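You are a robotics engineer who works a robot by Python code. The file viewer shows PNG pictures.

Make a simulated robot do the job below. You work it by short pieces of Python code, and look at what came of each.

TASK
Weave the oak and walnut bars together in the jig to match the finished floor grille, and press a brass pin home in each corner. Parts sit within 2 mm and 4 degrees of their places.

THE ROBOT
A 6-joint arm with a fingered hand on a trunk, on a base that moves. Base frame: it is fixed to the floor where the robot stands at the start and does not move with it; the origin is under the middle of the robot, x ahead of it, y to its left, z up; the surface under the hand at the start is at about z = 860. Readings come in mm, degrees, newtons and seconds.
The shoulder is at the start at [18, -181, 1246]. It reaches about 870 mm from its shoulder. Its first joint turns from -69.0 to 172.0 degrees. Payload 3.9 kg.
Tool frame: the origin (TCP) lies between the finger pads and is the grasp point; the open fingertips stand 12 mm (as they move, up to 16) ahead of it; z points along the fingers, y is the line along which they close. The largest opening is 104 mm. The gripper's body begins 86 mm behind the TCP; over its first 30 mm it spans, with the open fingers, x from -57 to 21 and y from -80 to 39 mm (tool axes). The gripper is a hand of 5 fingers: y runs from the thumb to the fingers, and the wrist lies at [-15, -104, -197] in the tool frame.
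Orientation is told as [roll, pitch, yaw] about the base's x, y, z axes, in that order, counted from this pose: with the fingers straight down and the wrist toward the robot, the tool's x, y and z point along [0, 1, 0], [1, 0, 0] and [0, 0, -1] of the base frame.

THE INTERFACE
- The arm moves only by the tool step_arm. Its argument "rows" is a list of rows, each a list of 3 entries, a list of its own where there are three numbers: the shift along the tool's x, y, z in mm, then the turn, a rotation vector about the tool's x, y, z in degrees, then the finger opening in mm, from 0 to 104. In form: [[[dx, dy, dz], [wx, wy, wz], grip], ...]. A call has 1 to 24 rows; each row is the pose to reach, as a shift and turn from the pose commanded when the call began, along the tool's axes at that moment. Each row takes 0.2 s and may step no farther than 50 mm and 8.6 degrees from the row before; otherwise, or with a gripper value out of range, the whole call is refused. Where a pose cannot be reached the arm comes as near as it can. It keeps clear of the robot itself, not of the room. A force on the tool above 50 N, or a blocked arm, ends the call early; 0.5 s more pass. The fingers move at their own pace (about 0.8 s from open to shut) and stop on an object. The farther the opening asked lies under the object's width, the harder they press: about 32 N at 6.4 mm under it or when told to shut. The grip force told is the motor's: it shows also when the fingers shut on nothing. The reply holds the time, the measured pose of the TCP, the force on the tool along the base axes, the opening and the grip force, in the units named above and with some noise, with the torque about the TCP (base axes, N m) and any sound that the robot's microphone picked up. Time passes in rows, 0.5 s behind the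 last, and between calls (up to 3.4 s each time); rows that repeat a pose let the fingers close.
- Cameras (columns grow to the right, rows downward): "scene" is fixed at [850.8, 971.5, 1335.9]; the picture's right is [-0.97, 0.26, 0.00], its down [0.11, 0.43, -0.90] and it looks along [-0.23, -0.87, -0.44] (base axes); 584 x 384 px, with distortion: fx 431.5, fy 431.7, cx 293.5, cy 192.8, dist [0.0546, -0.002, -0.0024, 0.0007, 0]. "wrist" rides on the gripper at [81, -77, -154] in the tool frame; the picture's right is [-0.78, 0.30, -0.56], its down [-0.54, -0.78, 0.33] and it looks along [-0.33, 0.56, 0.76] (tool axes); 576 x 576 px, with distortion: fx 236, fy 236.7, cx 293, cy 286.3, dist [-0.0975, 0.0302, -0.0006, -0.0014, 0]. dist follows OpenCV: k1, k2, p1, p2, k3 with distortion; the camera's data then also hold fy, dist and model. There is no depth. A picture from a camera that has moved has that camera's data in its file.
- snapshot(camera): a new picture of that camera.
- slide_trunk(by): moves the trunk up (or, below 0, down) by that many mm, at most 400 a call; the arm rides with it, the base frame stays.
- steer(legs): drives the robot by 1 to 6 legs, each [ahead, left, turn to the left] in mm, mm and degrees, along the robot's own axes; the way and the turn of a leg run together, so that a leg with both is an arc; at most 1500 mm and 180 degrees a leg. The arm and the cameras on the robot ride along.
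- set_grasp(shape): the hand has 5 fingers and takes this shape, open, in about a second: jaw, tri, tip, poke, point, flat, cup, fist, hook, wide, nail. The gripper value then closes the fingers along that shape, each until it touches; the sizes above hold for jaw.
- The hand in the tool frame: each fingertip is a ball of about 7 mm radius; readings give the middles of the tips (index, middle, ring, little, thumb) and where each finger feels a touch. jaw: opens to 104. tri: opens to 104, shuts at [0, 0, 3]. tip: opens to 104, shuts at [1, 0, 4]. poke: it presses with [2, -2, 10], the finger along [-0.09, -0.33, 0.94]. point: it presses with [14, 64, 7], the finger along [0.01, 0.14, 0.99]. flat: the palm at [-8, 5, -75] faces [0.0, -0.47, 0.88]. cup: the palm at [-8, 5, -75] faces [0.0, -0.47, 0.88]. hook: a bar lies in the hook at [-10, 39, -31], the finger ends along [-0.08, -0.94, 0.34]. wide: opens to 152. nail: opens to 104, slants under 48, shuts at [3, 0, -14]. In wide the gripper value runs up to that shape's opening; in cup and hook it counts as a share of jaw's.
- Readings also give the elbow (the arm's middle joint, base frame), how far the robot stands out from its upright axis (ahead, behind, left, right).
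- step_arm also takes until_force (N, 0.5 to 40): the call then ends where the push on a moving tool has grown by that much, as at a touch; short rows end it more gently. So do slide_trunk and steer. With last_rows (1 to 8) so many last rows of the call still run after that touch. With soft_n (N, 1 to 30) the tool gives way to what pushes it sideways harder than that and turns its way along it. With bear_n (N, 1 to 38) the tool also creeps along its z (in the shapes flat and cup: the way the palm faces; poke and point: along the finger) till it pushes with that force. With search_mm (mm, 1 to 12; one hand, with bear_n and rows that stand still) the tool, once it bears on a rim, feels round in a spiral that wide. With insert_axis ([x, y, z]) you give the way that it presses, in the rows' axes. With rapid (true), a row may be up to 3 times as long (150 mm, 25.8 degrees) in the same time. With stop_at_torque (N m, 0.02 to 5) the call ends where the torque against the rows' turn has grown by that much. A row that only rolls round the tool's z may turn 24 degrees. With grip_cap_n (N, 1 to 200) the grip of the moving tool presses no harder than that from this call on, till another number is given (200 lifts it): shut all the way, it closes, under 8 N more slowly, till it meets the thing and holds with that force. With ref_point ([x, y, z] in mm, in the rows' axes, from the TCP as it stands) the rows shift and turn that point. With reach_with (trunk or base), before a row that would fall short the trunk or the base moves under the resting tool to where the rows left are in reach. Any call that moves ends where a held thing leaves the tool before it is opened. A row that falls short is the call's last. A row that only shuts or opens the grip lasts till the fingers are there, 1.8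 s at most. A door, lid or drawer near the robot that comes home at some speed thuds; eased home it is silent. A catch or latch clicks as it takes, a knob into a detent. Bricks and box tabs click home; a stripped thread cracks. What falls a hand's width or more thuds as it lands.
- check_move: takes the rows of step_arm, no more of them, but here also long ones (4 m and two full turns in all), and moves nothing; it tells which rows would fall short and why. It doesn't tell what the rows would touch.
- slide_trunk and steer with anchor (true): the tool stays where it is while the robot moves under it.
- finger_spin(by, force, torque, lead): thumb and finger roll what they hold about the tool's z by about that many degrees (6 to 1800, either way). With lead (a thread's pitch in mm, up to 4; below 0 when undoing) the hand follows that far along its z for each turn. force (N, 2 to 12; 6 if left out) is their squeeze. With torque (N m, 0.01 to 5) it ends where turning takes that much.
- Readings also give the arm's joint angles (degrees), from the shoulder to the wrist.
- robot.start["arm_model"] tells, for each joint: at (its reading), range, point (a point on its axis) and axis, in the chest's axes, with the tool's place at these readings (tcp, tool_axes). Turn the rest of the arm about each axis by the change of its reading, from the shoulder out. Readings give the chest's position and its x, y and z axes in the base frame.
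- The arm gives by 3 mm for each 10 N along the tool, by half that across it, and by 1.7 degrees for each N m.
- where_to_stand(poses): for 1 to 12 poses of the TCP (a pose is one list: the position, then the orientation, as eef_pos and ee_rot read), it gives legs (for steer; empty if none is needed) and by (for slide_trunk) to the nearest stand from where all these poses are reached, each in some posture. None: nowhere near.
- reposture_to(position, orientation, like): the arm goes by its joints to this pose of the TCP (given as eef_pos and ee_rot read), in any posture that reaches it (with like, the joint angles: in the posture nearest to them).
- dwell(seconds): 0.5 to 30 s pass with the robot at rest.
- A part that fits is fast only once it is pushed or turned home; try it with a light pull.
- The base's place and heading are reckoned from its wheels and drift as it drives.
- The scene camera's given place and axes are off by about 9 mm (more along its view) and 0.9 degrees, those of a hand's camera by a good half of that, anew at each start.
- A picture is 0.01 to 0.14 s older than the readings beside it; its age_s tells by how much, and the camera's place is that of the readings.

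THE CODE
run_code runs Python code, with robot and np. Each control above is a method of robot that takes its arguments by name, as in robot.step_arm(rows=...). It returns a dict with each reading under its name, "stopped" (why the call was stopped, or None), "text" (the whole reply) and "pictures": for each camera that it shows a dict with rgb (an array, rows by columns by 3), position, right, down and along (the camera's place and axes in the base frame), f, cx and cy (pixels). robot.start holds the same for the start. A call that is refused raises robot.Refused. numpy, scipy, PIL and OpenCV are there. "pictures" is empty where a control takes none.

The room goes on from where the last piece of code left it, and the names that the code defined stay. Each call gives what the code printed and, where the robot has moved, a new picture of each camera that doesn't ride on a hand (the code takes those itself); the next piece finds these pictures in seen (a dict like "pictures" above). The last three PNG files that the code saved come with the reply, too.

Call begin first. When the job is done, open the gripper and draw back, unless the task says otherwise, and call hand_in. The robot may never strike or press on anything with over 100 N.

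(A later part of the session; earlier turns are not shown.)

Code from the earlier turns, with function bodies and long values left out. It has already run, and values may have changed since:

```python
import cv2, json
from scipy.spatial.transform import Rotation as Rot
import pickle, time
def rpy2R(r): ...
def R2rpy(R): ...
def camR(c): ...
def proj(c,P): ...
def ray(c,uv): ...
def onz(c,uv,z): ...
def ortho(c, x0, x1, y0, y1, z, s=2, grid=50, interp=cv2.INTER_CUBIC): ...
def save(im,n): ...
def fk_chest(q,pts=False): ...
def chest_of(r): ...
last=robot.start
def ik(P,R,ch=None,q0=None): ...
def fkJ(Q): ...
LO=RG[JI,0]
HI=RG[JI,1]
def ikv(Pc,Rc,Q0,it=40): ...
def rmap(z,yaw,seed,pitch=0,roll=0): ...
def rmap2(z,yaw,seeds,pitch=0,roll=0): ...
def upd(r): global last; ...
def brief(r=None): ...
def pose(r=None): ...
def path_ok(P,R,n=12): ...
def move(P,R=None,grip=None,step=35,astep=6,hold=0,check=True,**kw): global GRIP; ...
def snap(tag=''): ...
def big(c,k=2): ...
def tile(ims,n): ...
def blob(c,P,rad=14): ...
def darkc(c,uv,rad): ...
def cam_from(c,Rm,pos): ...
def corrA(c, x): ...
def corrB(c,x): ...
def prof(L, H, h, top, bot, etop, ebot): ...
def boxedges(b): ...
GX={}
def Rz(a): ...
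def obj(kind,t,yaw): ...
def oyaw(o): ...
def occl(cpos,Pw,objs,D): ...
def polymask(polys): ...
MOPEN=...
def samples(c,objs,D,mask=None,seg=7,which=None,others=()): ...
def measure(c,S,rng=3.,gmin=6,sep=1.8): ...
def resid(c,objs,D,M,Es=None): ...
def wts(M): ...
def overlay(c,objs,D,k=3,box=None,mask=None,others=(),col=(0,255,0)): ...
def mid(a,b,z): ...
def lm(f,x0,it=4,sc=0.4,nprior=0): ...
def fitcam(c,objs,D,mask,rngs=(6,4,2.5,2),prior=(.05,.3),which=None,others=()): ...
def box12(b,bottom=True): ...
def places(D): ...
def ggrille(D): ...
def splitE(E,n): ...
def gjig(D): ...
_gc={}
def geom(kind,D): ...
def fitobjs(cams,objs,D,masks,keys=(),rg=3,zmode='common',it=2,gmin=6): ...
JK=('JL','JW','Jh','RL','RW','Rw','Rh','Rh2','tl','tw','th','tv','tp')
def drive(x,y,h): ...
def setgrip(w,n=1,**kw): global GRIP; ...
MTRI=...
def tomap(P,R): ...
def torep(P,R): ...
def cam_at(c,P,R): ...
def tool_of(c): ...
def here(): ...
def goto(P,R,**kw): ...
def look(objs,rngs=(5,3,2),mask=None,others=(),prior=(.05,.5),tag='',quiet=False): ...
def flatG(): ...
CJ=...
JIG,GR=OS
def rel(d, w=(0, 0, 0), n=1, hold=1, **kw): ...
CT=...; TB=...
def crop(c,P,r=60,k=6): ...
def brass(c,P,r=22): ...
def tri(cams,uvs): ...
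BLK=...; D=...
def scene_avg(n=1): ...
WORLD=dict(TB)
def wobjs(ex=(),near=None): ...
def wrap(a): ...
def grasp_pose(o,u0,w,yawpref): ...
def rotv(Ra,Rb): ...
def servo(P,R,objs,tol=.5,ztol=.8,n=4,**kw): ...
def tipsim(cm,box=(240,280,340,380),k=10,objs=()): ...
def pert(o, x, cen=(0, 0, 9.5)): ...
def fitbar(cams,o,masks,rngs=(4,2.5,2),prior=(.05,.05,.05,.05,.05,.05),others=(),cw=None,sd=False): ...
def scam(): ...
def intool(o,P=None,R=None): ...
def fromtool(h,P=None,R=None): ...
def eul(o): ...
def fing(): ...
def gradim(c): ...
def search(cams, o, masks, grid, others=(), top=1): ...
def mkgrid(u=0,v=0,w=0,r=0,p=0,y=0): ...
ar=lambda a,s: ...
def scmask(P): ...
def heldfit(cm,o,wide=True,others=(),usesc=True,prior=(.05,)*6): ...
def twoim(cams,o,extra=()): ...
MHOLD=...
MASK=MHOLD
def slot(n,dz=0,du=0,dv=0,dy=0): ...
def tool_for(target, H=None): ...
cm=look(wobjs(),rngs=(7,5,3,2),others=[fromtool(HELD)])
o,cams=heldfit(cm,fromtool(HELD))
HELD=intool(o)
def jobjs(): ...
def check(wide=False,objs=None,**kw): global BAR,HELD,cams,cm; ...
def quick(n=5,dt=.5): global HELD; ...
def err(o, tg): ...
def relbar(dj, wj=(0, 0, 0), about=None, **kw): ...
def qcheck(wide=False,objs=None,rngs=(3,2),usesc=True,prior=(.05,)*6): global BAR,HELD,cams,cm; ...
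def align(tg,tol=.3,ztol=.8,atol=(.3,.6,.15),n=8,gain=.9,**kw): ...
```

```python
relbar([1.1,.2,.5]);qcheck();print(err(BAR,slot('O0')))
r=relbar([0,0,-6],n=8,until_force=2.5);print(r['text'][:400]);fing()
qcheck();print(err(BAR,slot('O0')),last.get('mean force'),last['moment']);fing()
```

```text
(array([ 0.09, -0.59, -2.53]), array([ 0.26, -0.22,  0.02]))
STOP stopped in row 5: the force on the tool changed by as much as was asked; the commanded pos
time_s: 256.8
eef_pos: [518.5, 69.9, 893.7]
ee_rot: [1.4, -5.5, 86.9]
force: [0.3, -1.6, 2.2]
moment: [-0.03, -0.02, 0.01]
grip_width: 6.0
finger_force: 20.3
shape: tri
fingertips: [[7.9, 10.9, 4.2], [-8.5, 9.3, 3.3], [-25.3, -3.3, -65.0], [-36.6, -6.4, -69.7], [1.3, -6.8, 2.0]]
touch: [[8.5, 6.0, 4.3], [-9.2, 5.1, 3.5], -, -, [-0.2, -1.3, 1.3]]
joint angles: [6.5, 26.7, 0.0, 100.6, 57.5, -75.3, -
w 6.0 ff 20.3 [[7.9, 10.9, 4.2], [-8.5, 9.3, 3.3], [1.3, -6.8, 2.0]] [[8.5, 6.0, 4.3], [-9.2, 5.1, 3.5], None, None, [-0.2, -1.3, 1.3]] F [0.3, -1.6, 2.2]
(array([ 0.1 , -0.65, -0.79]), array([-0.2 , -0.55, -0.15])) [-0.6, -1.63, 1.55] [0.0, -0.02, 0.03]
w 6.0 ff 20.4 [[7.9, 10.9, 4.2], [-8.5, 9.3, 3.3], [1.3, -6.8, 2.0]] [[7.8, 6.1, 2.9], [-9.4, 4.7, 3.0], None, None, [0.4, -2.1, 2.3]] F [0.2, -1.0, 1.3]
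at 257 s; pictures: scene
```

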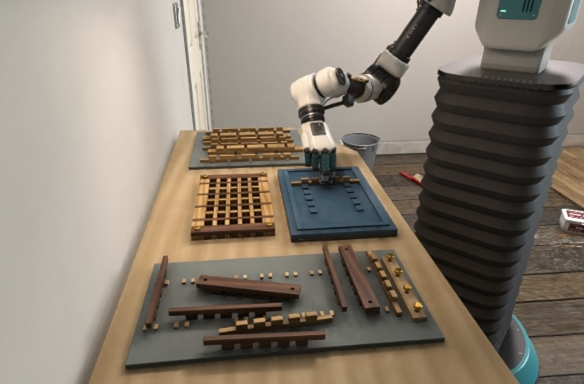

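```python
for k in range(6):
    d,w=err(BAR,slot('O0',.7))
    if np.abs(d[:2]).max()<.25 and abs(d[2])<.6 and abs(w[2])<.2: break
    relbar(d*.9,w*[0,0,.9]);qcheck();print(err(BAR,slot('O0',.7)),last.get('mean force'))
setgrip(0,2,grip_cap_n=5);qcheck();print('soft',err(BAR,slot('O0',.7)),last.get('mean force'));fing()
setgrip(16,2);fing()
MASK=MTRI
qcheck(True);print('open',err(BAR,slot('O0',.7)),last.get('mean force'))
save(twoim(cams,BAR,[JIG]),'w.png')
```

```text
(array([ 0.05, -0.06, -0.04]), array([-0.09, -0.61, -0.12])) [-1.54, -1.81, 0.96]
soft (array([ 0.06,  0.19, -0.  ]), array([-0.18, -0.21, -0.18])) [0.04, -0.53, 1.38]
w 7.6 ff 5.1 [[9.1, 11.6, 4.3], [-8.7, 9.9, 4.5], [1.8, -9.0, 1.7]] [[9.2, 6.2, 4.2], [-7.7, 4.3, 3.3], None, None, [0.0, -2.6, 2.7]] F [0.4, -0.9, 0.8]
w 14.4 ff 0.0 [[8.8, 14.7, 4.2], [-9.2, 15.2, 4.3], [-0.4, -14.6, 2.4]] None F [-0.3, 0.8, -0.5]
open (array([-0.14,  0.16,  0.  ]), array([-0.22, -0.18, -0.38])) [0.26, -0.07, 0.39]
at 262 s; pictures: scene, w.png
```

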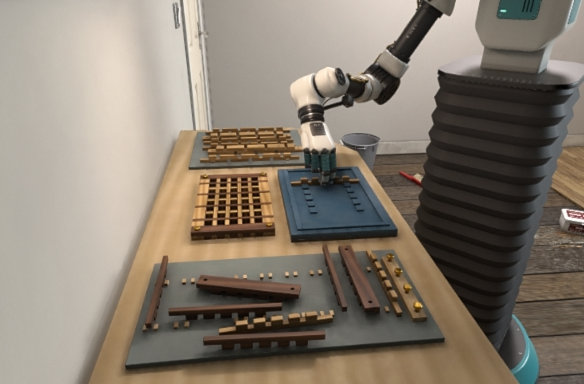

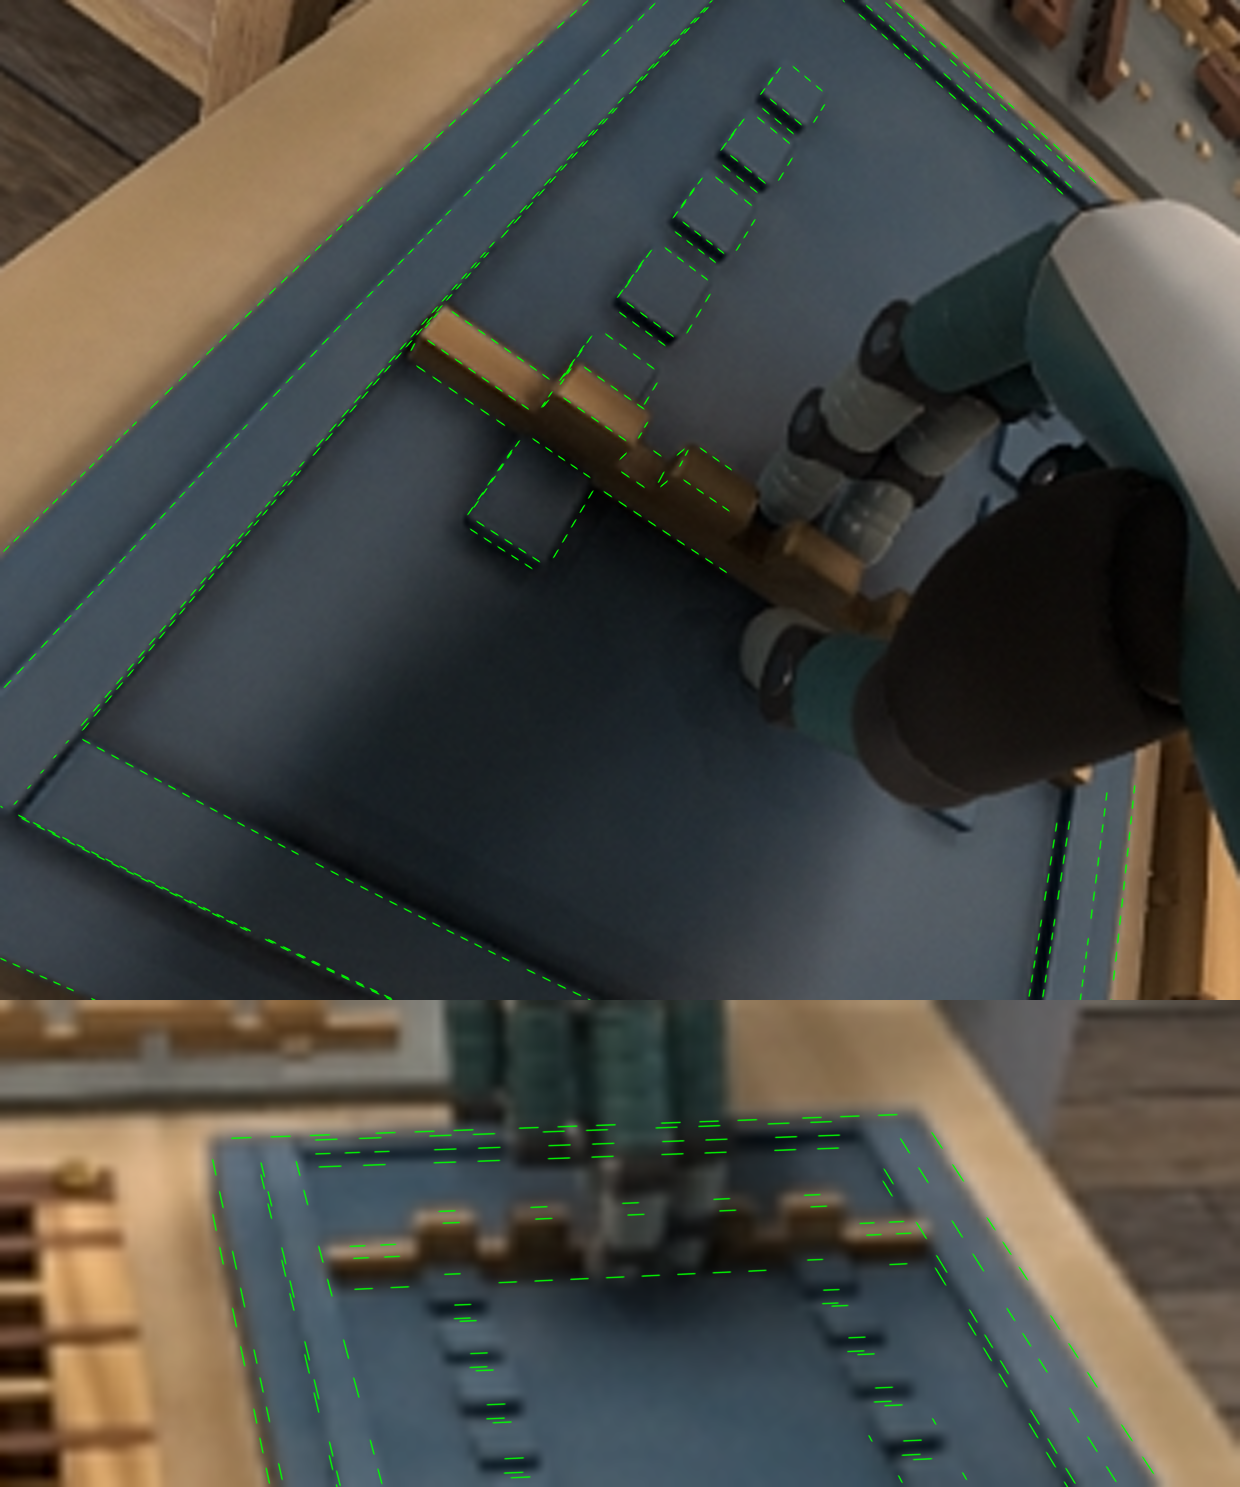

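```python
WORLD['@O0']=obj('On',BAR['t'],oyaw(BAR));HELD=None
setgrip(24);rel([0,0,12],n=3);rel([0,0,35],n=2);flatG()
def jrel(o):
    t=JIG['R'].T@(o['t']-JIG['t']);return t,(oyaw(o)-oyaw(JIG)+45)%90-45
IV=[([600,60,945],-8),([615,135,945],25),([600,190,945],75)]
def inspect(views=IV,zmode='free',names=None,rounds=2):
    cs=[]
    for P,y in views:
        goto(P,y);cs.append(look(jobjs(),rngs=(5,3,2),quiet=True))
    names=names or [n for n in WORLD if n[0]=='@']
    for k in range(rounds):
        os_=[WORLD[n] for n in names];rest=[o for o in jobjs() if not any(o is q for q in os_)]
        os_,e=fitplanar(cs,os_,rest,zmode,2.5 if k==0 else 2)
        WORLD.update(zip(names,os_));cs=[fitcam(c,jobjs(),D,MASK,(2,))[0] for c in cs]
    for n in names: print(n,*jrel(WORLD[n]))
    return cs
def fitplanar(cs,objs,rest,zmode,rg):
    Ms=[measure(c,samples(c,objs,D,MASK,seg=5,others=rest),rg) for c in cs];out=[];es=[]
    for i,o in enumerate(objs):
        Mi=[{k:(v[M['k']==i] if k!='k' else v[v==i]*0) for k,v in M.items()} for M in Ms]
        pr=np.array([.05,.05,.05 if zmode=='free' else 100,100,.05 if zmode=='free' else 100,.05])
        x,r,A=lm(lambda x:np.concatenate([resid(c,[pert(o,x)],D,M)*wts(M) for c,M in zip(cs,Mi)]+[x*pr]),np.zeros(6),2,.3,6)
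        out.append(pert(o,x));es.append(np.median(np.abs(r[:-6])))
    return out,es
cs=inspect();print(eul(WORLD['@O0']))
save(overlay(cs[0],jobjs(),D,3,(0,150,400,576),MASK),'w.png')
```

```text
@O0 [-60.08  -0.54  -0.32] 0.0709113002109234
[-0.    0.21 -7.62]
at 274 s; pictures: scene, w.png
```

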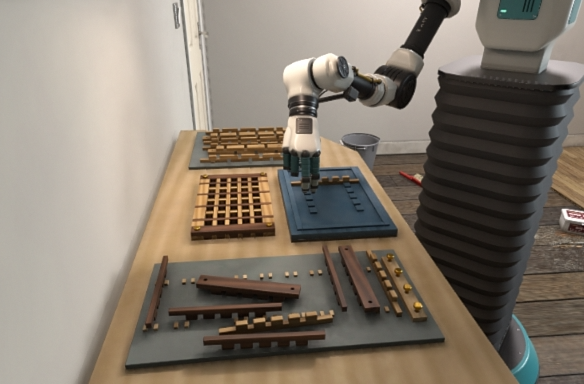

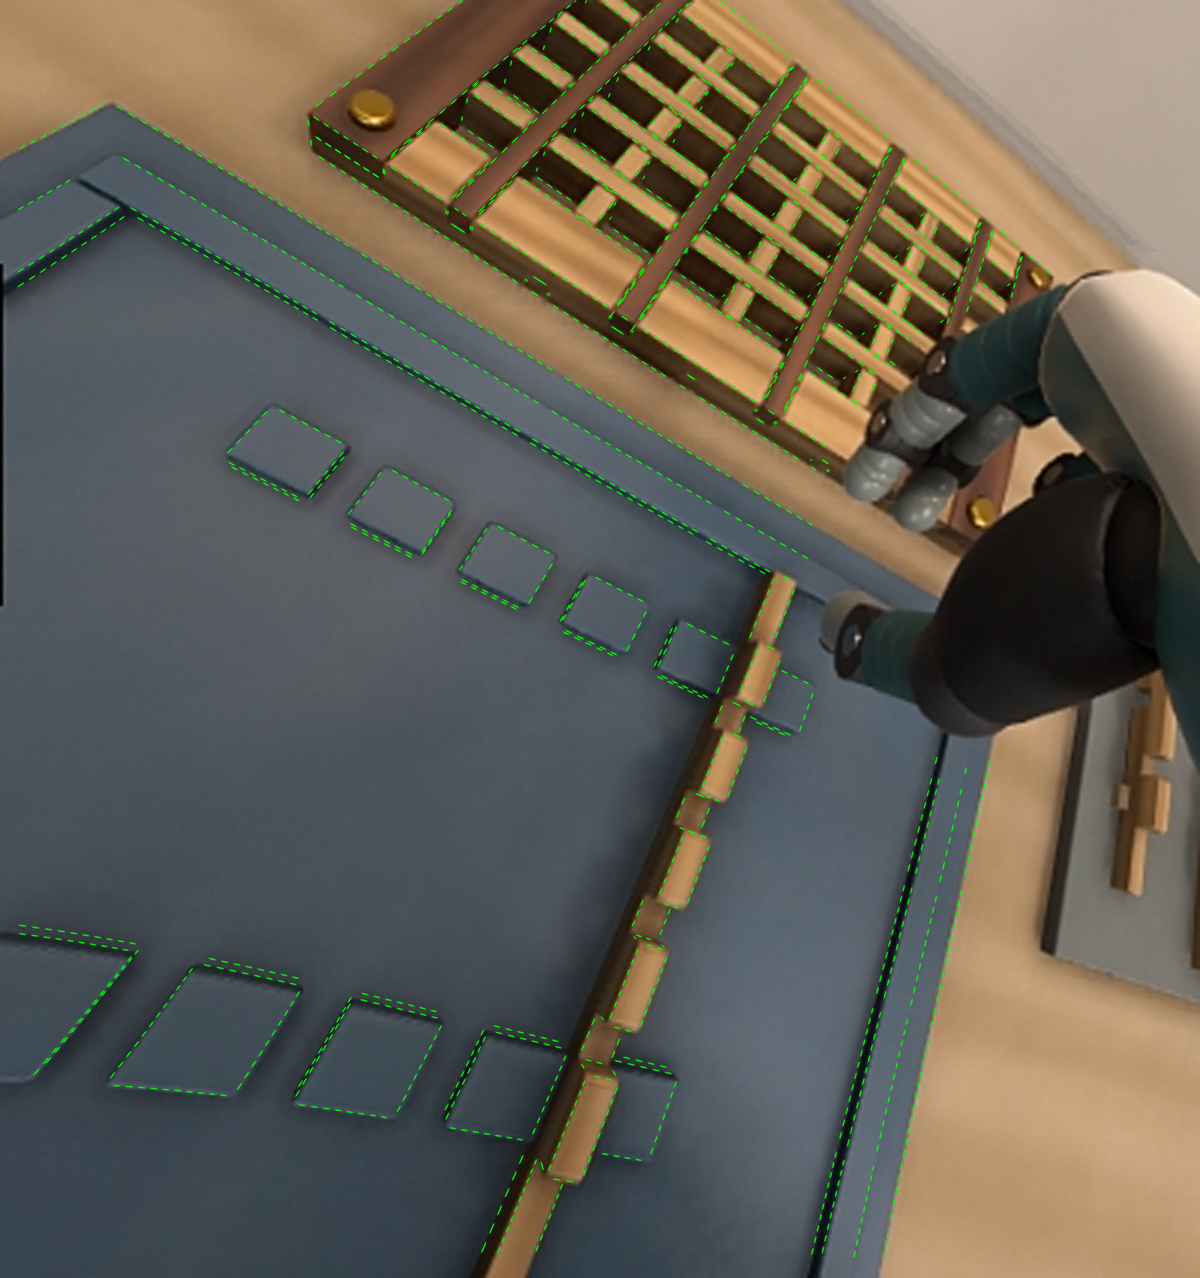

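```python
def gjig(D):
    B=[(-D['JL']/2,D['JL']/2,-D['JW']/2,D['JW']/2,-D['Jh'],0)]
    a,b,w=D['RL']/2,D['RW']/2,D['Rw']
    B+=[(-a-w,a+w,b,b+w,0,D['Rh']),(-a-w,a+w,-b-w,-b,0,D['Rh']),(a,a+w,-b,b,0,D['Rh2']),(-a-w,-a,-b,b,0,D['Rh2'])]
    for s in(-1,1):
        for k in np.arange(-2.5,3): B.append((k*D['tp']-D['tl']/2,k*D['tp']+D['tl']/2,s*D['tv']-D['tw']/2,s*D['tv']+D['tw']/2,0,D['th']))
    return np.concatenate([splitE(np.array(sum([box12(b,False) for b in B[:5]],[])),5),np.array(sum([box12(b,False) for b in B[5:]],[]))]),np.array(B)
GX['jig']=gjig;_gc.clear()
t0=time.time()
CA=CJ+cs;MA=[MOPEN]*9+[MTRI]*3;OS=[JIG,GR]
for k in range(3):
    res=[fitcam(c,OS,D,m,(2,),others=[WORLD['@O0']] if i>8 else []) for i,(c,m) in enumerate(zip(CA,MA))];CA=[r[0] for r in res];print([(round(float(r[2]),2),r[3]) for r in res])
    OS,D,e=fitobjs(CA,OS,D,MA,('JL','JW','RL','RW','Rw','Rh','Rh2','tl','tw','th','tv'),2,'free',gmin=4);print(e,{k:round(float(D[k]),2) for k in JK},[(o['t'],oyaw(o)) for o in OS])
JIG,GR=OS;WORLD.update(JIG=JIG,GR=GR)
(o,),e=fitplanar(CA[9:],[WORLD['@O0']],OS,'free',2);print(jrel(o),eul(o),time.time()-t0)
```

```text
[(0.16, 612), (0.1, 482), (0.13, 716), (0.12, 600), (0.13, 669), (0.15, 640), (0.14, 600), (0.12, 673), (0.14, 903), (0.13, 691), (0.09, 487), (0.13, 660)]
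0.1327533456140087 {'JL': 330.99, 'JW': 220.66, 'Jh': 18.05, 'RL': 282.66, 'RW': 172.73, 'Rw': 10.53, 'Rh': 4.33, 'Rh2': 4.77, 'tl': 19.75, 'tw': 16.41, 'th': 4.69, 'tv': 51.51, 'tp': 30.0} [(array([527.93, 130.43, 878.25]), np.float64(82.30756925796149)), (array([750.76,  96.28, 859.26]), np.float64(82.31448661305781))]
[(0.17, 613), (0.12, 481), (0.13, 715), (0.12, 601), (0.13, 670), (0.15, 642), (0.14, 601), (0.13, 672), (0.14, 905), (0.13, 689), (0.09, 486), (0.13, 658)]
0.13198864728822346 {'JL': 330.95, 'JW': 220.66, 'Jh': 18.05, 'RL': 282.5, 'RW': 172.7, 'Rw': 10.53, 'Rh': 4.37, 'Rh2': 4.87, 'tl': 19.75, 'tw': 16.37, 'th': 4.81, 'tv': 51.53, 'tp': 30.0} [(array([527.93, 130.43, 878.25]), np.float64(82.30685550819248)), (array([750.74,  96.28, 859.28]), np.float64(82.31440117687052))]
[(0.16, 613), (0.12, 481), (0.13, 715), (0.12, 601), (0.13, 671), (0.15, 644), (0.14, 601), (0.13, 669), (0.14, 905), (0.13, 688), (0.09, 487), (0.13, 660)]
0.131389911881605 {'JL': 330.88, 'JW': 220.62, 'Jh': 18.05, 'RL': 282.38, 'RW': 172.66, 'Rw': 10.52, 'Rh': 4.36, 'Rh2': 4.93, 'tl': 19.75, 'tw': 16.34, 'th': 4.82, 'tv': 51.54, 'tp': 30.0} [(array([527.94, 130.43, 878.29]), np.float64(82.30608122817391)), (array([750.73,  96.29, 859.3 ]), np.float64(82.3137824636856))]
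(array([-59.75,  -0.44,   0.09]), np.float64(0.024865838850828936)) [-0.    0.14 -7.67] 14.652271032333374
at 274 s; pictures: none, as the robot has not moved
```

```python
WORLD['@O0']=obj('On',(*o['t'][:2],JIG['t'][2]),oyaw(o))
save(np.hstack([ortho(CT[i],520,940,330,560,872.3,3,25) for i in (1,4)]),'o1.png')
```

```text
at 274 s; pictures: o1.png
```

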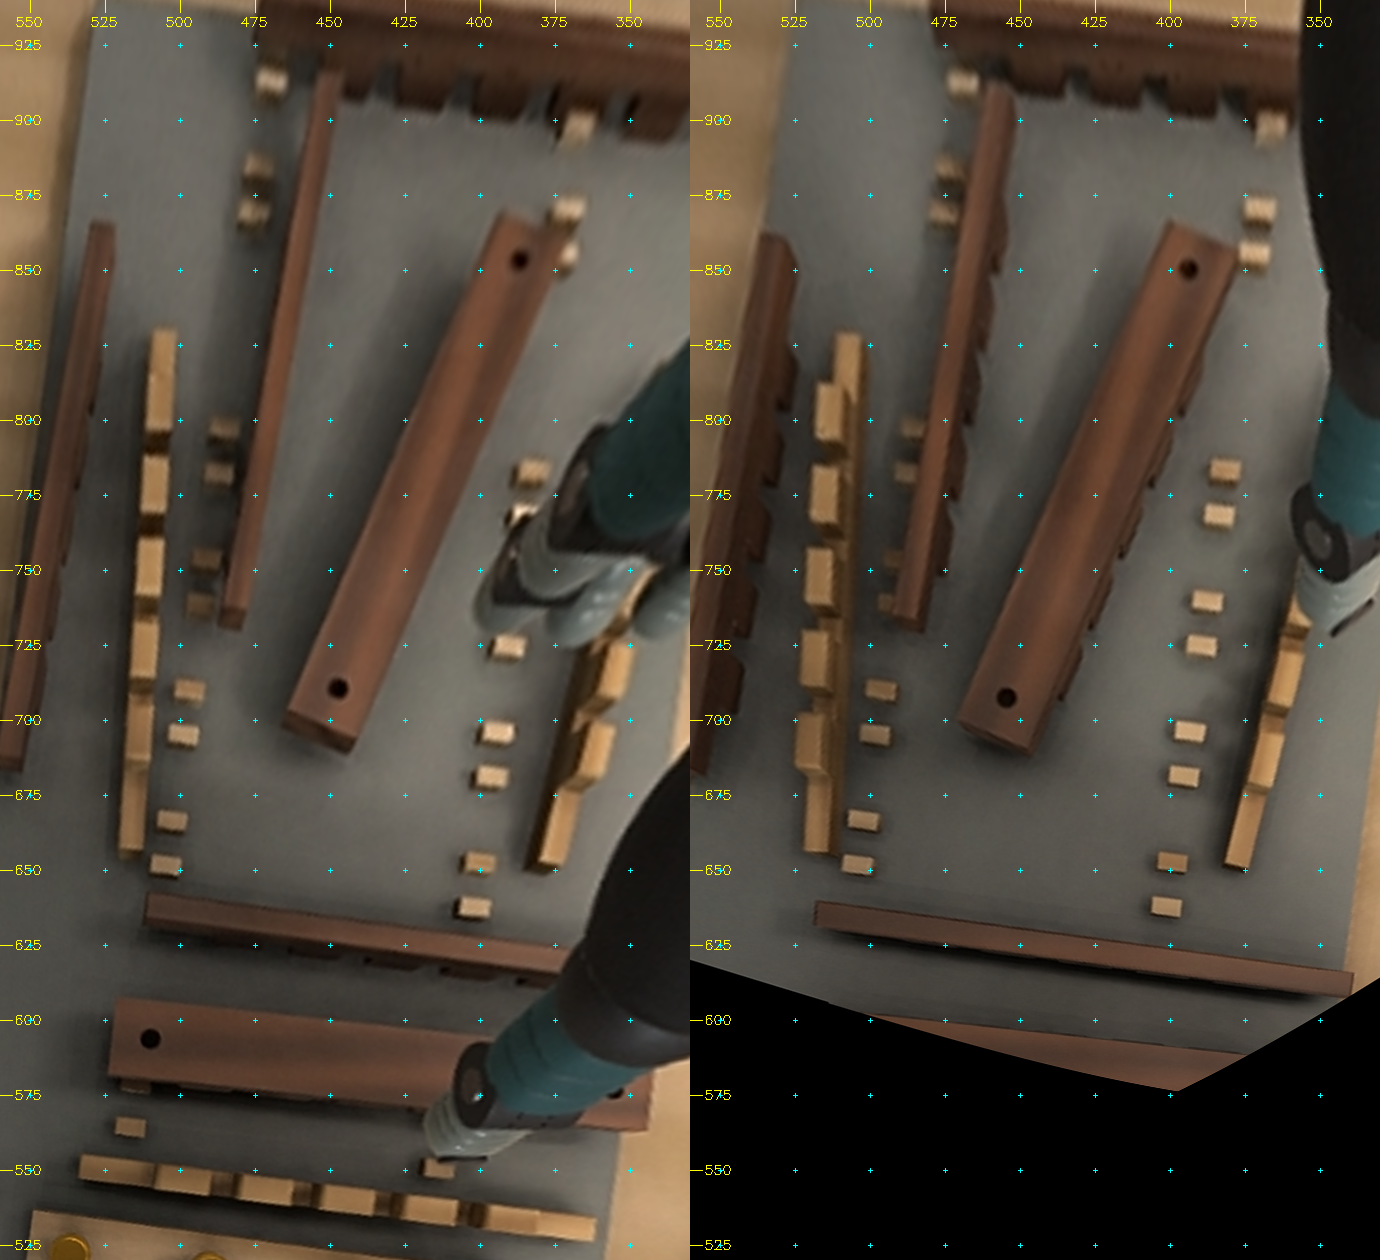

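```python
PG=[(564,516.5),(579,514.5),(651.5,504.5),(666.5,502.5),(695,498.5),(709.5,496.5),(738.5,493),(753.5,491),(782,487),(796.5,485),(869,475.5),(884,473.5),(912.5,469),(927,467),(550.5,414),(565,412),(637.5,401.5),(652.5,399.5),(681,396),(696,394),(724.5,390),(739.5,388),(768,384),(783,382),(855.5,372),(870,370),(898,366.5),(913,364.5)]
def boxesobj(kind,pts,half,h,z0,yaw):
    pts=np.array(pts,float);c=pts.mean(0);l=(np.c_[pts-c,np.zeros(len(pts))]@Rz(yaw))[:,:2]
    B=np.array([(a-half[0],a+half[0],b-half[1],b+half[1],0,h) for a,b in l]);E=np.array(sum([box12(b,False) for b in B],[]))
    GX[kind]=lambda D:(E,B);_gc.clear();return obj(kind,(*c,z0),yaw)
PEGS=boxesobj('pegs',PG,(3,5),6,866.3,-7.7)
(PEGS,),e=fitplanar(CT,[PEGS],list(TB.values()),'free',2);print(PEGS['t'],eul(PEGS),np.mean(PG,0),e)
WORLD['PEGS']=PEGS
GX['pinheads']=lambda D:(np.zeros((0,2,3)),np.array([(u-5.5,u+5.5,-6,6,0,22) for u in(-66,-22,22,66)]))
PH=obj('pinheads',BLK['t'],oyaw(BLK))
def handspheres(w):
    S=[];s,c=np.sin(np.radians(25)),np.cos(np.radians(25))
    for x,sg in((8.4,1),(-8.8,1),(0,-1)):
        t=np.array([x,sg*(w/2+7),3.6])
        S+=[(*t,7)]+[(*(t+np.array([0,sg*s,-c])*k),7.5) for k in(7,14,21,28)]
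        if sg<0: S+=[(*(t+[a,-3.4,8.5]),.5) for a in(-4,0,4)]
    return np.array(S)
def clearance(P,R,w,objs):
    S=handspheres(w);C=S[:,:3]@R.T+P;out={}
    for n,o in objs.items():
        B=geom(o['kind'],D)[1];a=(C-o['t'])@o['R']
        d=np.linalg.norm(np.maximum(0,np.maximum(B[None,:,[0,2,4]]-a[:,None],a[:,None]-B[None,:,[1,3,5]])),axis=2)-S[:,3:4]
        if d.min()<8: out[n]=round(float(d.min()),1)
    return out
def others_of(n): return {**{k:v for k,v in WORLD.items() if k!=n},'PH':PH}
for u in (-26,0,26):
    for w in (13,15): print('Ob',u,w,clearance(*grasp_pose(WORLD['Ob'],u,w,80),18,others_of('Ob')),'Oa',clearance(*grasp_pose(WORLD['Oa'],u,w+1,0),15,others_of('Oa')))
CH0=np.array([-28.5,-3.5,1343.])
def stand(poses,ys=np.arange(-460,231,20),hs=np.arange(0,111,5),x0=10,dz=0,show=5):
    Yy,Hh=[a.ravel() for a in np.meshgrid(ys,hs)];Xx=.135*Yy+x0;best=np.full(len(Yy),999.);Qs=[]
    Rb=Rot.from_euler('z',Hh[:,None],degrees=True).as_matrix()
    for P,R in poses:
        Pc=np.einsum('nji,nj->ni',Rb,P-np.c_[Xx,Yy,0*Xx])-CH0-[0,0,dz];Rc=Rb.transpose(0,2,1)@R
        Q,e,Ps=ikv(Pc,Rc,np.tile([35,10,70,0,-75,0],(len(Yy),1)))
        m=np.minimum(Q-LO,HI-Q);m[:,2]-=5;m=np.c_[m,np.abs(Q[:,4])-25];best=np.minimum(best,np.where(e<1,m.min(1),-e));Qs.append(Q)
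    j=np.argsort(-best)[:show]
    for k in j: print('  stand %.0f %.0f %.0f margin %.0f'%(Xx[k],Yy[k],Hh[k],best[k]),Qs[0][k].round())
    return Xx[j[0]],Yy[j[0]],Hh[j[0]]
for n,u,yp in (('Ob',26,80),('Oa',-26,0),('Wnd',0,0),('Wnc',0,80),('Wnb',0,80)):
    P,R=grasp_pose(WORLD[n],u,15,yp);print(n)
    for dz in (0,-80): stand([(P,R),(P+[0,0,50],R)],dz=dz,show=1)
```

```text
[745.33 439.18 866.25] [-0.   -0.03 -7.75] [745.09 439.57] [np.float64(0.19370661085121368)]
Ob -26 13 {'Wnb': 4.4, 'PEGS': -0.5} Oa {'Wwa': 6.2, 'BLK': -1.5, 'PEGS': 1.1}
Ob -26 15 {'Wnb': 5.5, 'PEGS': 0.1} Oa {'Wwa': 7.2, 'BLK': -0.5, 'PEGS': 3.1}
Ob 0 13 {'Wnb': 2.1, 'Wnc': -1.6, 'PEGS': -0.5} Oa {'Wwa': 5.9, 'BLK': -1.6, 'PH': -2.6}
Ob 0 15 {'Wnb': 2.6, 'Wnc': -1.1, 'PEGS': 0.1} Oa {'Wwa': 6.8, 'BLK': -0.5, 'PH': -2.6}
Ob 26 13 {'Wnb': -0.7, 'Wnc': 1.4, 'PEGS': 3.4} Oa {'Wwa': 5.6, 'BLK': -1.8, 'PH': 2.6}
Ob 26 15 {'Wnb': -0.3, 'Wnc': 1.7, 'PEGS': 3.5} Oa {'Wwa': 6.4, 'BLK': -0.5, 'PH': 2.6}
Ob
  stand 40 220 85 margin 26 [ 16.  59.  40.  88. -54. -57.]
  stand 40 220 75 margin 42 [ 31.  52.  51.  68. -67. -46.]
Oa
  stand 7 -20 75 margin 29 [ 38.   7.  45. -32. -78.  83.]
  stand -9 -140 95 margin 25 [ 50.  25.  32. -21. -81.  85.]
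Wnd
  stand 40 220 105 margin -32 [-14.  62.  14.  64. -35.  55.]
  stand 37 200 90 margin 17 [ 22.  63.  24.  28. -51.  55.]
Wnc
  stand 40 220 95 margin -5 [  3.  68.  19. 116. -52. -71.]
  stand 40 220 80 margin 35 [ 22.  63.  44.  82. -60. -47.]
Wnb
  stand 40 220 85 margin 25 [ 20.  56.  41.  78. -51. -45.]
  stand 40 220 75 margin 40 [ 35.  48.  50.  59. -65. -37.]
at 274 s; pictures: none, as the robot has not moved
```

```python
def trunk(h):
    # h: mm under the top working height
    cur=-(last['trunk travel left (down, up)'][1]-11)
    if abs(h-cur)>6: r=upd(robot.slide_trunk(by=float(h-cur)));print('trunk',r['chest position'],r['stopped'])
def carry(z=1000,rel_=(540,-300),yaw=None):
    # bring the hand to a travel pose ahead of the base, in the reported frame
    bx,by,bh=last['robot x, y, heading'];P,R=pose()
    if P[2]<950: move([P[0],P[1],955],None)
    Q=Rz(bh)@np.array([*rel_,z])+[bx,by,0]
    move(Q,R if yaw is None else rpy2R([0,0,bh+yaw]))
def hover(name,u0,w,yp,op,dv=0):
    global MASK,GP
    MASK=MTRI;P,R=grasp_pose(WORLD[name],u0,w,yp);P=P+R[:,1]*dv
    goto(P+[0,0,60],R,grip=op);cm=look(wobjs(),rngs=(8,6,4,2))
    goto(P+[0,0,28],R);cm=look(wobjs(),rngs=(4,3,2))
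    o,x,e,n,sd=fitbar([cm],WORLD[name],[MASK],(3,2),(.05,.05,100,100,100,.05),others=wobjs([name]));print('bar moved',x,e,n);WORLD[name]=o
    P,R=grasp_pose(WORLD[name],u0,w,yp);P=P+R[:,1]*dv;GP=(P,R)
    cm=servo(P+[0,0,19],R,wobjs(),rngs=(3,2));print(clearance(P,R,op,others_of(name)))
    return cm
flatG();carry(1010,yaw=10)
drive(38,210,72);trunk(-70);brief()
name='Ob';cm=hover(name,-26,15,80,17)
save(overlay(cm,wobjs(),D,3,(80,150,420,500),MASK),'w.png')
```

```text
base [41.4, 211.0, 72.0] None [602.0, 316.0, 284.0, 373.0]
trunk [35.2, 184.0, 1273.3] None
t 280.3 pos [493.4, 630.7, 940.3] rot [0.0, 0.1, 82.2] F [-0.1, 0.0, -0.2] M [0.0, 0.0, -0.03] w 23.1 ff 0.0 stop None
look 114 tool [716.04 507.71 939.11] [-0.07  0.43 85.59] shift [ 3.66 -2.73 -0.94] res 0.11 n 627
look 115 tool [712.42 512.35 913.56] [ 0.04 -0.01 86.62] shift [ 0.15  0.16 -1.54] res 0.12 n 744
bar moved [-0.11  0.34 -0.    0.   -0.    0.27] 0.08082577806540224 [40]
servo 3 left [-0.09  0.22 -0.24] [ 0.01 -0.03  0.03]
{'Wnb': 5.8, 'PEGS': 0.1}
at 288 s; pictures: scene, w.png
```

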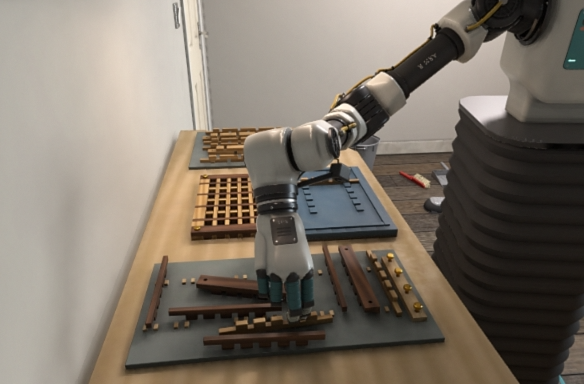

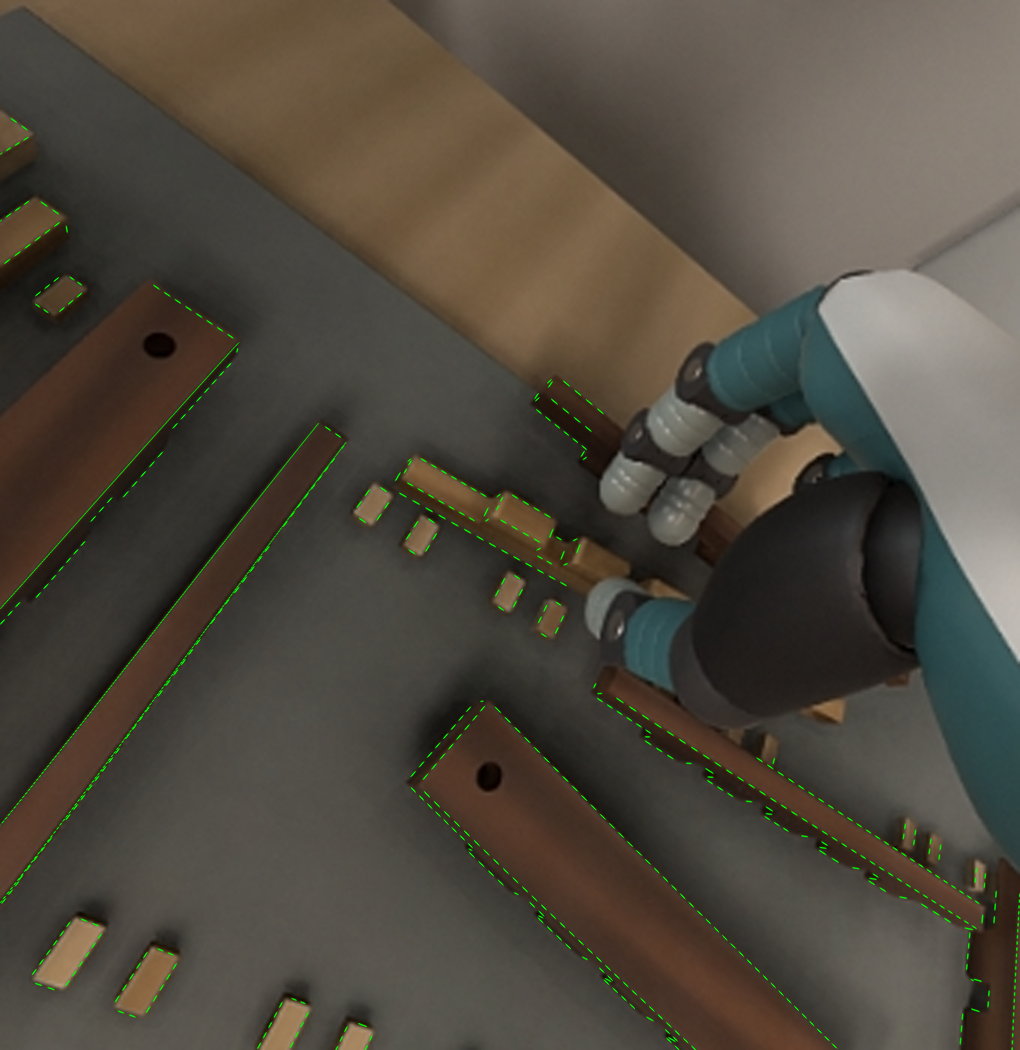

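```python
def grab(name,force=18,lift=True,n=2):
    global MASK,HELD,BAR,cams,cm
    P,R=GP
    r=rel(P-here()[0]+[0,0,.5],n=7,until_force=3)
    cm=servo(P,R,wobjs(),tol=.7,ztol=1,n=n,rngs=(3,2));print(last.get('touch'),last.get('mean force'))
    setgrip(0,grip_cap_n=3);fing()
    setgrip(0,2,grip_cap_n=8);setgrip(0,2,grip_cap_n=force);fing()
    o=WORLD.pop(name);MASK=MHOLD if o['kind'][1]=='n' else MTRI
    cm=look(wobjs(),others=[o],quiet=True);BAR,cams=heldfit(cm,o,others=wobjs());HELD=intool(BAR);print('was',o['t'],eul(o),'held',HELD['t'],eul(HELD))
    if lift: up()
def up():
    rel([0,0,8],n=5);print(last['force']);rel([0,0,45],n=4);fing()
    check(True,objs=wobjs())
grab(name)
save(twoim(cams,BAR,wobjs()),'w.png')
```

```text
STOP stopped in row 8: the force on the tool changed by as much as was asked; the commanded pos
servo 2 left [-0.71 -0.99 -2.11] [-0.31  0.13 -0.12]
[None, [-7.6, 32.8, 1.9], None, None, None] [0.23, -0.61, 5.92]
w 3.7 ff 3.5 [[7.9, 8.2, 3.7], [-7.9, 6.4, 4.0], [-0.2, -12.4, 2.5]] [[9.7, 2.3, 4.1], [-9.0, 25.4, 0.9], None, None, [0.1, -5.8, 3.4]] F [-0.8, -1.2, 2.1]
w 2.5 ff 18.1 [[9.0, 7.0, 4.8], [-7.9, 6.2, 4.6], [0.3, -10.6, 3.2]] [[9.8, 3.0, 4.2], [-8.2, 1.1, 2.9], None, None, [0.4, -6.3, 3.1]] F [0.0, -0.7, 2.5]
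bar [740.07 507.67 866.09] [-1.36 -0.29 -7.77] res 0.13 [56, 45] sd [0.1  0.06 0.1  0.35 0.09 0.05]
was [739.93 511.47 866.3 ] [ 0.   -0.   -3.38] held [-26.03  -3.68  18.42] [ 178.95    0.4  -175.94]
[0.9, -0.6, -0.9]
w 1.1 ff 18.1 [[7.9, 6.5, 4.1], [-5.8, 6.0, 3.4], [0.7, -11.3, 3.2]] [[9.3, 1.9, 3.3], [-6.3, 2.0, 2.9], None, None, [0.1, -5.2, 3.1]] F [-0.1, -0.6, 0.5]
look 124 tool [714.63 513.92 935.88] [ 0.16  0.44 86.24] shift [0.74 0.6  0.43] res 0.10 n 640
bar [739.31 509.   917.1 ] [-2.26  0.43 -5.36] res 0.12 [53, 45] sd [0.11 0.06 0.08 0.33 0.08 0.05]
   held [-25.    -3.14  18.73] [ 178.18   -0.28 -178.4 ]
at 300 s; pictures: scene, w.png
```

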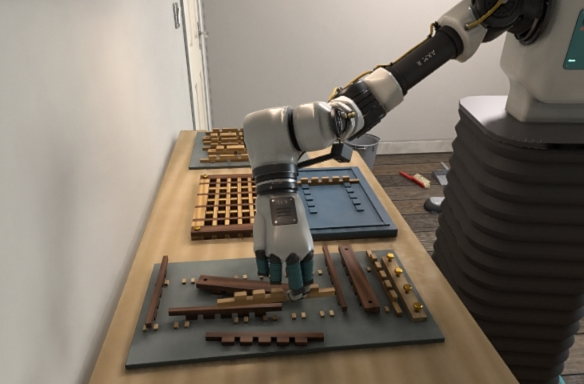

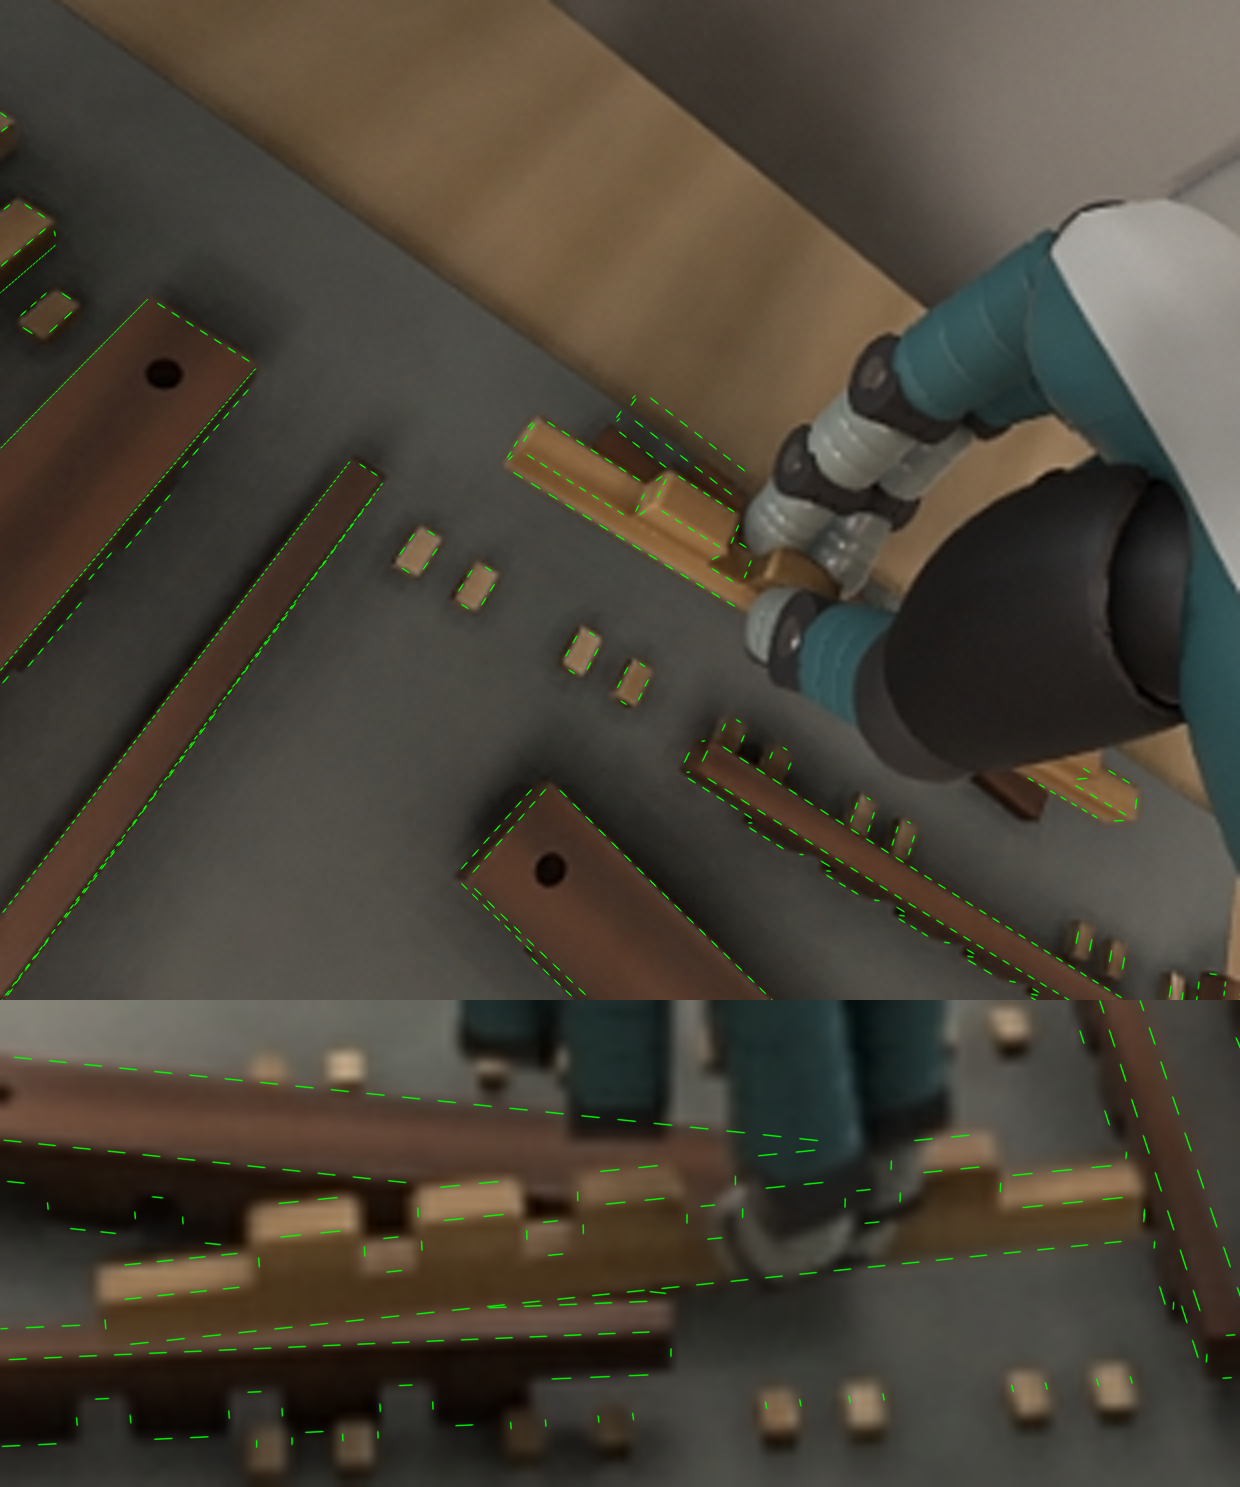

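```python
flatG()
goto([780,560,960],60);c1=look(wobjs(['Wnb']),others=[fromtool(HELD)])
goto([760,520,975],20);c2=look(wobjs(['Wnb']),others=[fromtool(HELD)])
s1=scam()
save(np.vstack([np.hstack([crop(c,[765,540,870],100,4) for c in (c1,c2)]),cv2.resize(s1['rgb'][310:370,185:345],None,fx=10,fy=10,interpolation=cv2.INTER_CUBIC)]),'w.png')
```

```text
look 125 tool [781.56 560.3  960.09] [-0.23  0.4  60.2 ] shift [-0.33  0.92  0.3 ] res 0.11 n 288
look 126 tool [760.97 520.47 973.24] [ 0.17  0.46 19.79] shift [ 1.19 -0.46 -1.23] res 0.13 n 195
at 304 s; pictures: scene, w.png
```

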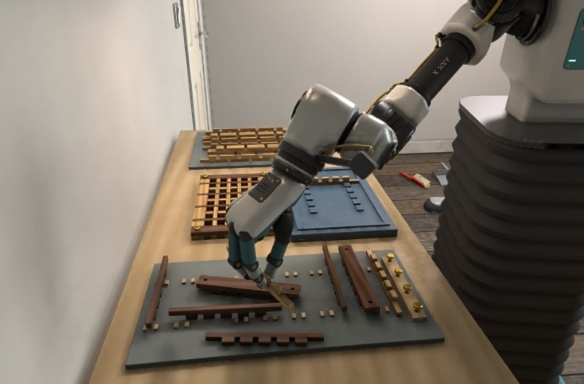

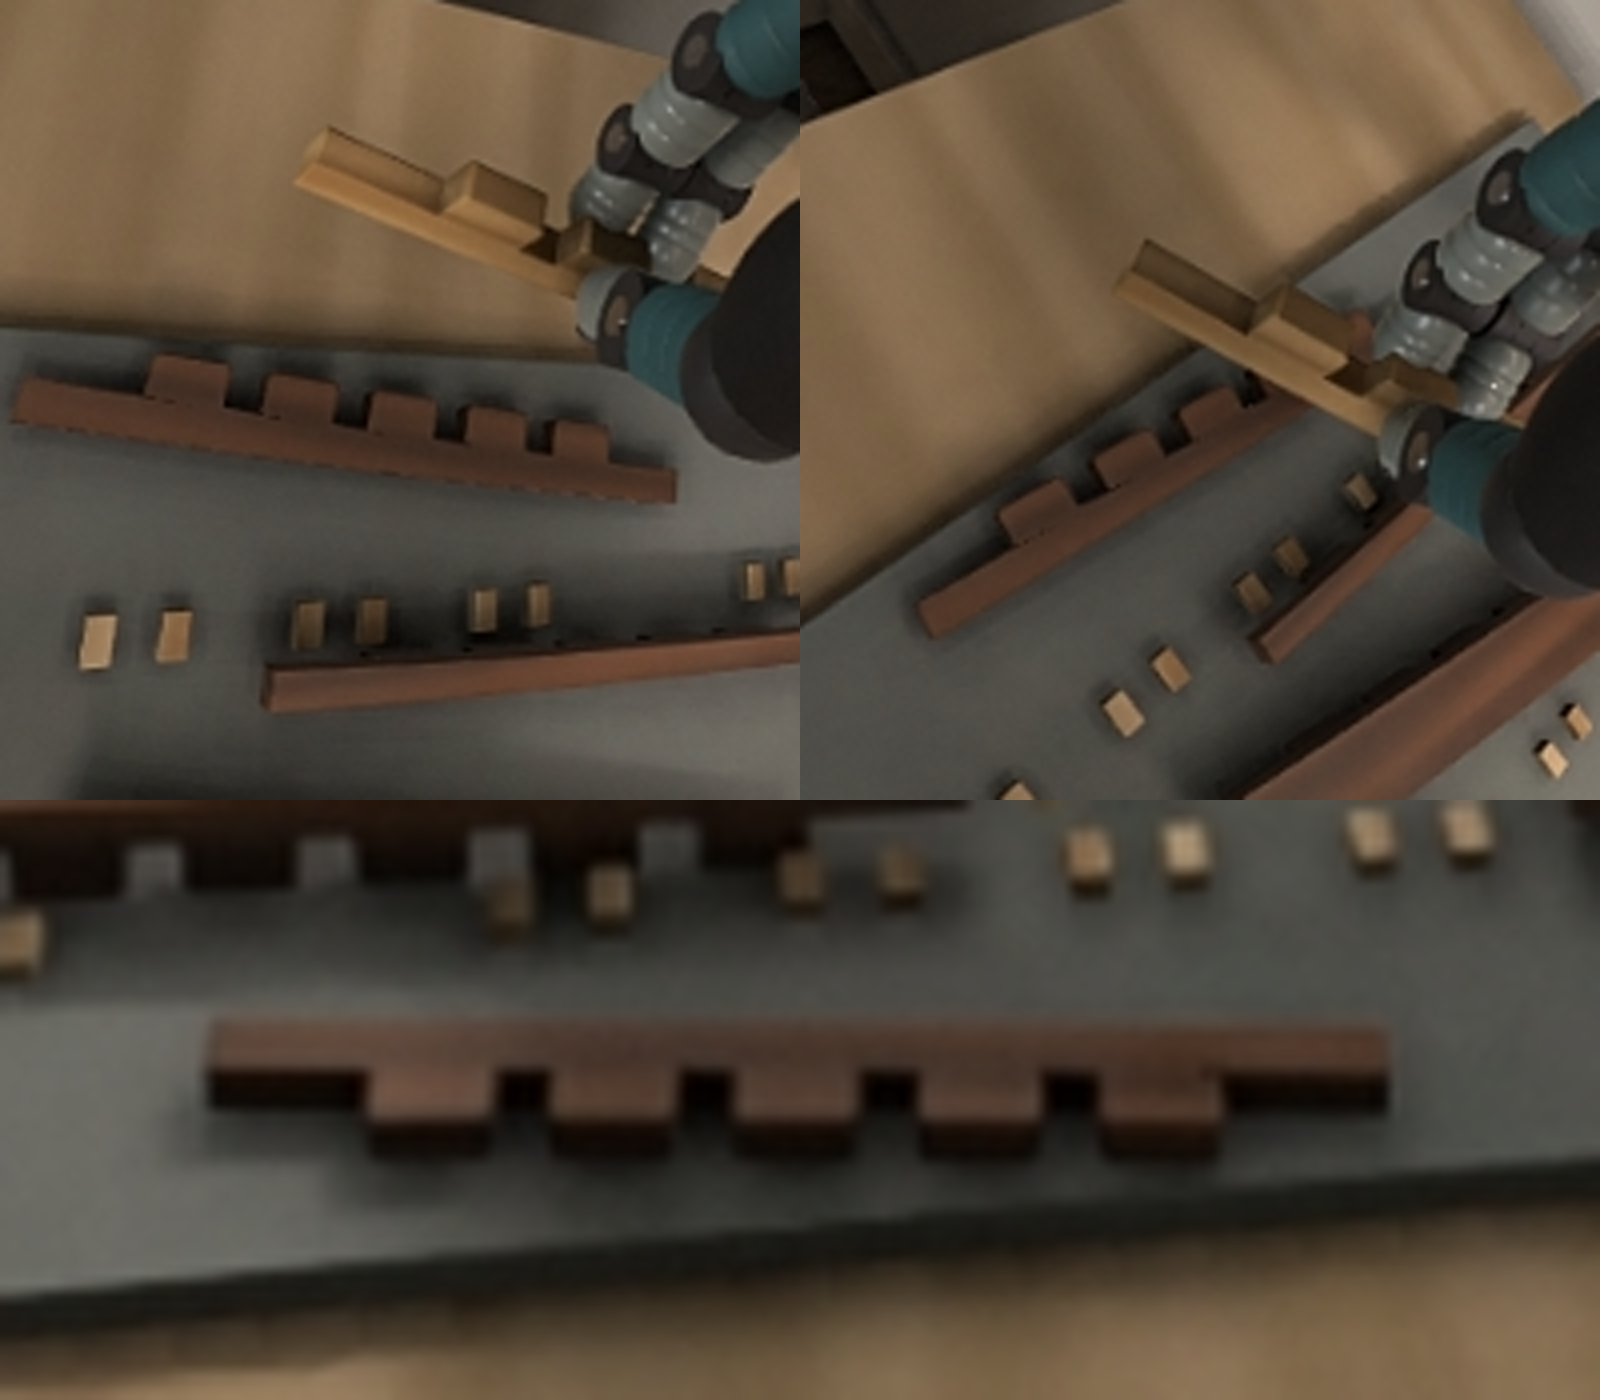

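```python
wb=WORLD.pop('Wnb')
o=dict(wb,R=Rz(-12)@Rot.from_euler('x',90,degrees=True).as_matrix(),t=np.array([765,547,870.3]))
o,g,s=search([c1,c2,s1],o,[MASK,MASK,None],mkgrid(ar(6,1),0,ar(8,1),0,ar(5,.5),0),[fromtool(HELD)]);print(g)
o,x,e,n,sd=fitbar([c1,c2,s1],o,[MASK,MASK,None],others=[fromtool(HELD)]);print(o['t'],eul(o),e,n)
WORLD['Wnb']=o
fing();check(True,objs=wobjs())
save(overlay(c1,[o],D,8,'auto',MASK)[:,:1600],'o1.png');save(twoim(cams,BAR),'w.png')
```

```text
[ 1.  0.  5.  0. -2.  0.]
[765.22 541.48 869.74] [ 90.43   0.11 -14.31] 0.11721256422876625 [35, 48, 80]
w 2.1 ff 17.9 [[7.6, 8.1, 3.4], [-8.8, 4.9, 2.5], [0.1, -9.6, 2.7]] [[8.3, 3.0, 2.3], [-8.3, 4.2, 5.2], None, None, [0.0, -5.0, 3.5]] F [-0.1, 0.0, 0.2]
look 127 tool [761.   520.55 973.43] [ 0.22  0.45 19.83] shift [ 0.02 -0.02  0.2 ] res 0.14 n 231
bar [766.83 501.03 954.37] [-11.79   4.2  -63.26] res 0.07 [39, 20] sd [0.13 0.11 0.21 0.29 0.18 0.1 ]
   held [-20.41  -0.98  18.99] [168.64  -3.92 173.06]
at 304 s; pictures: scene, o1.png, w.png
```

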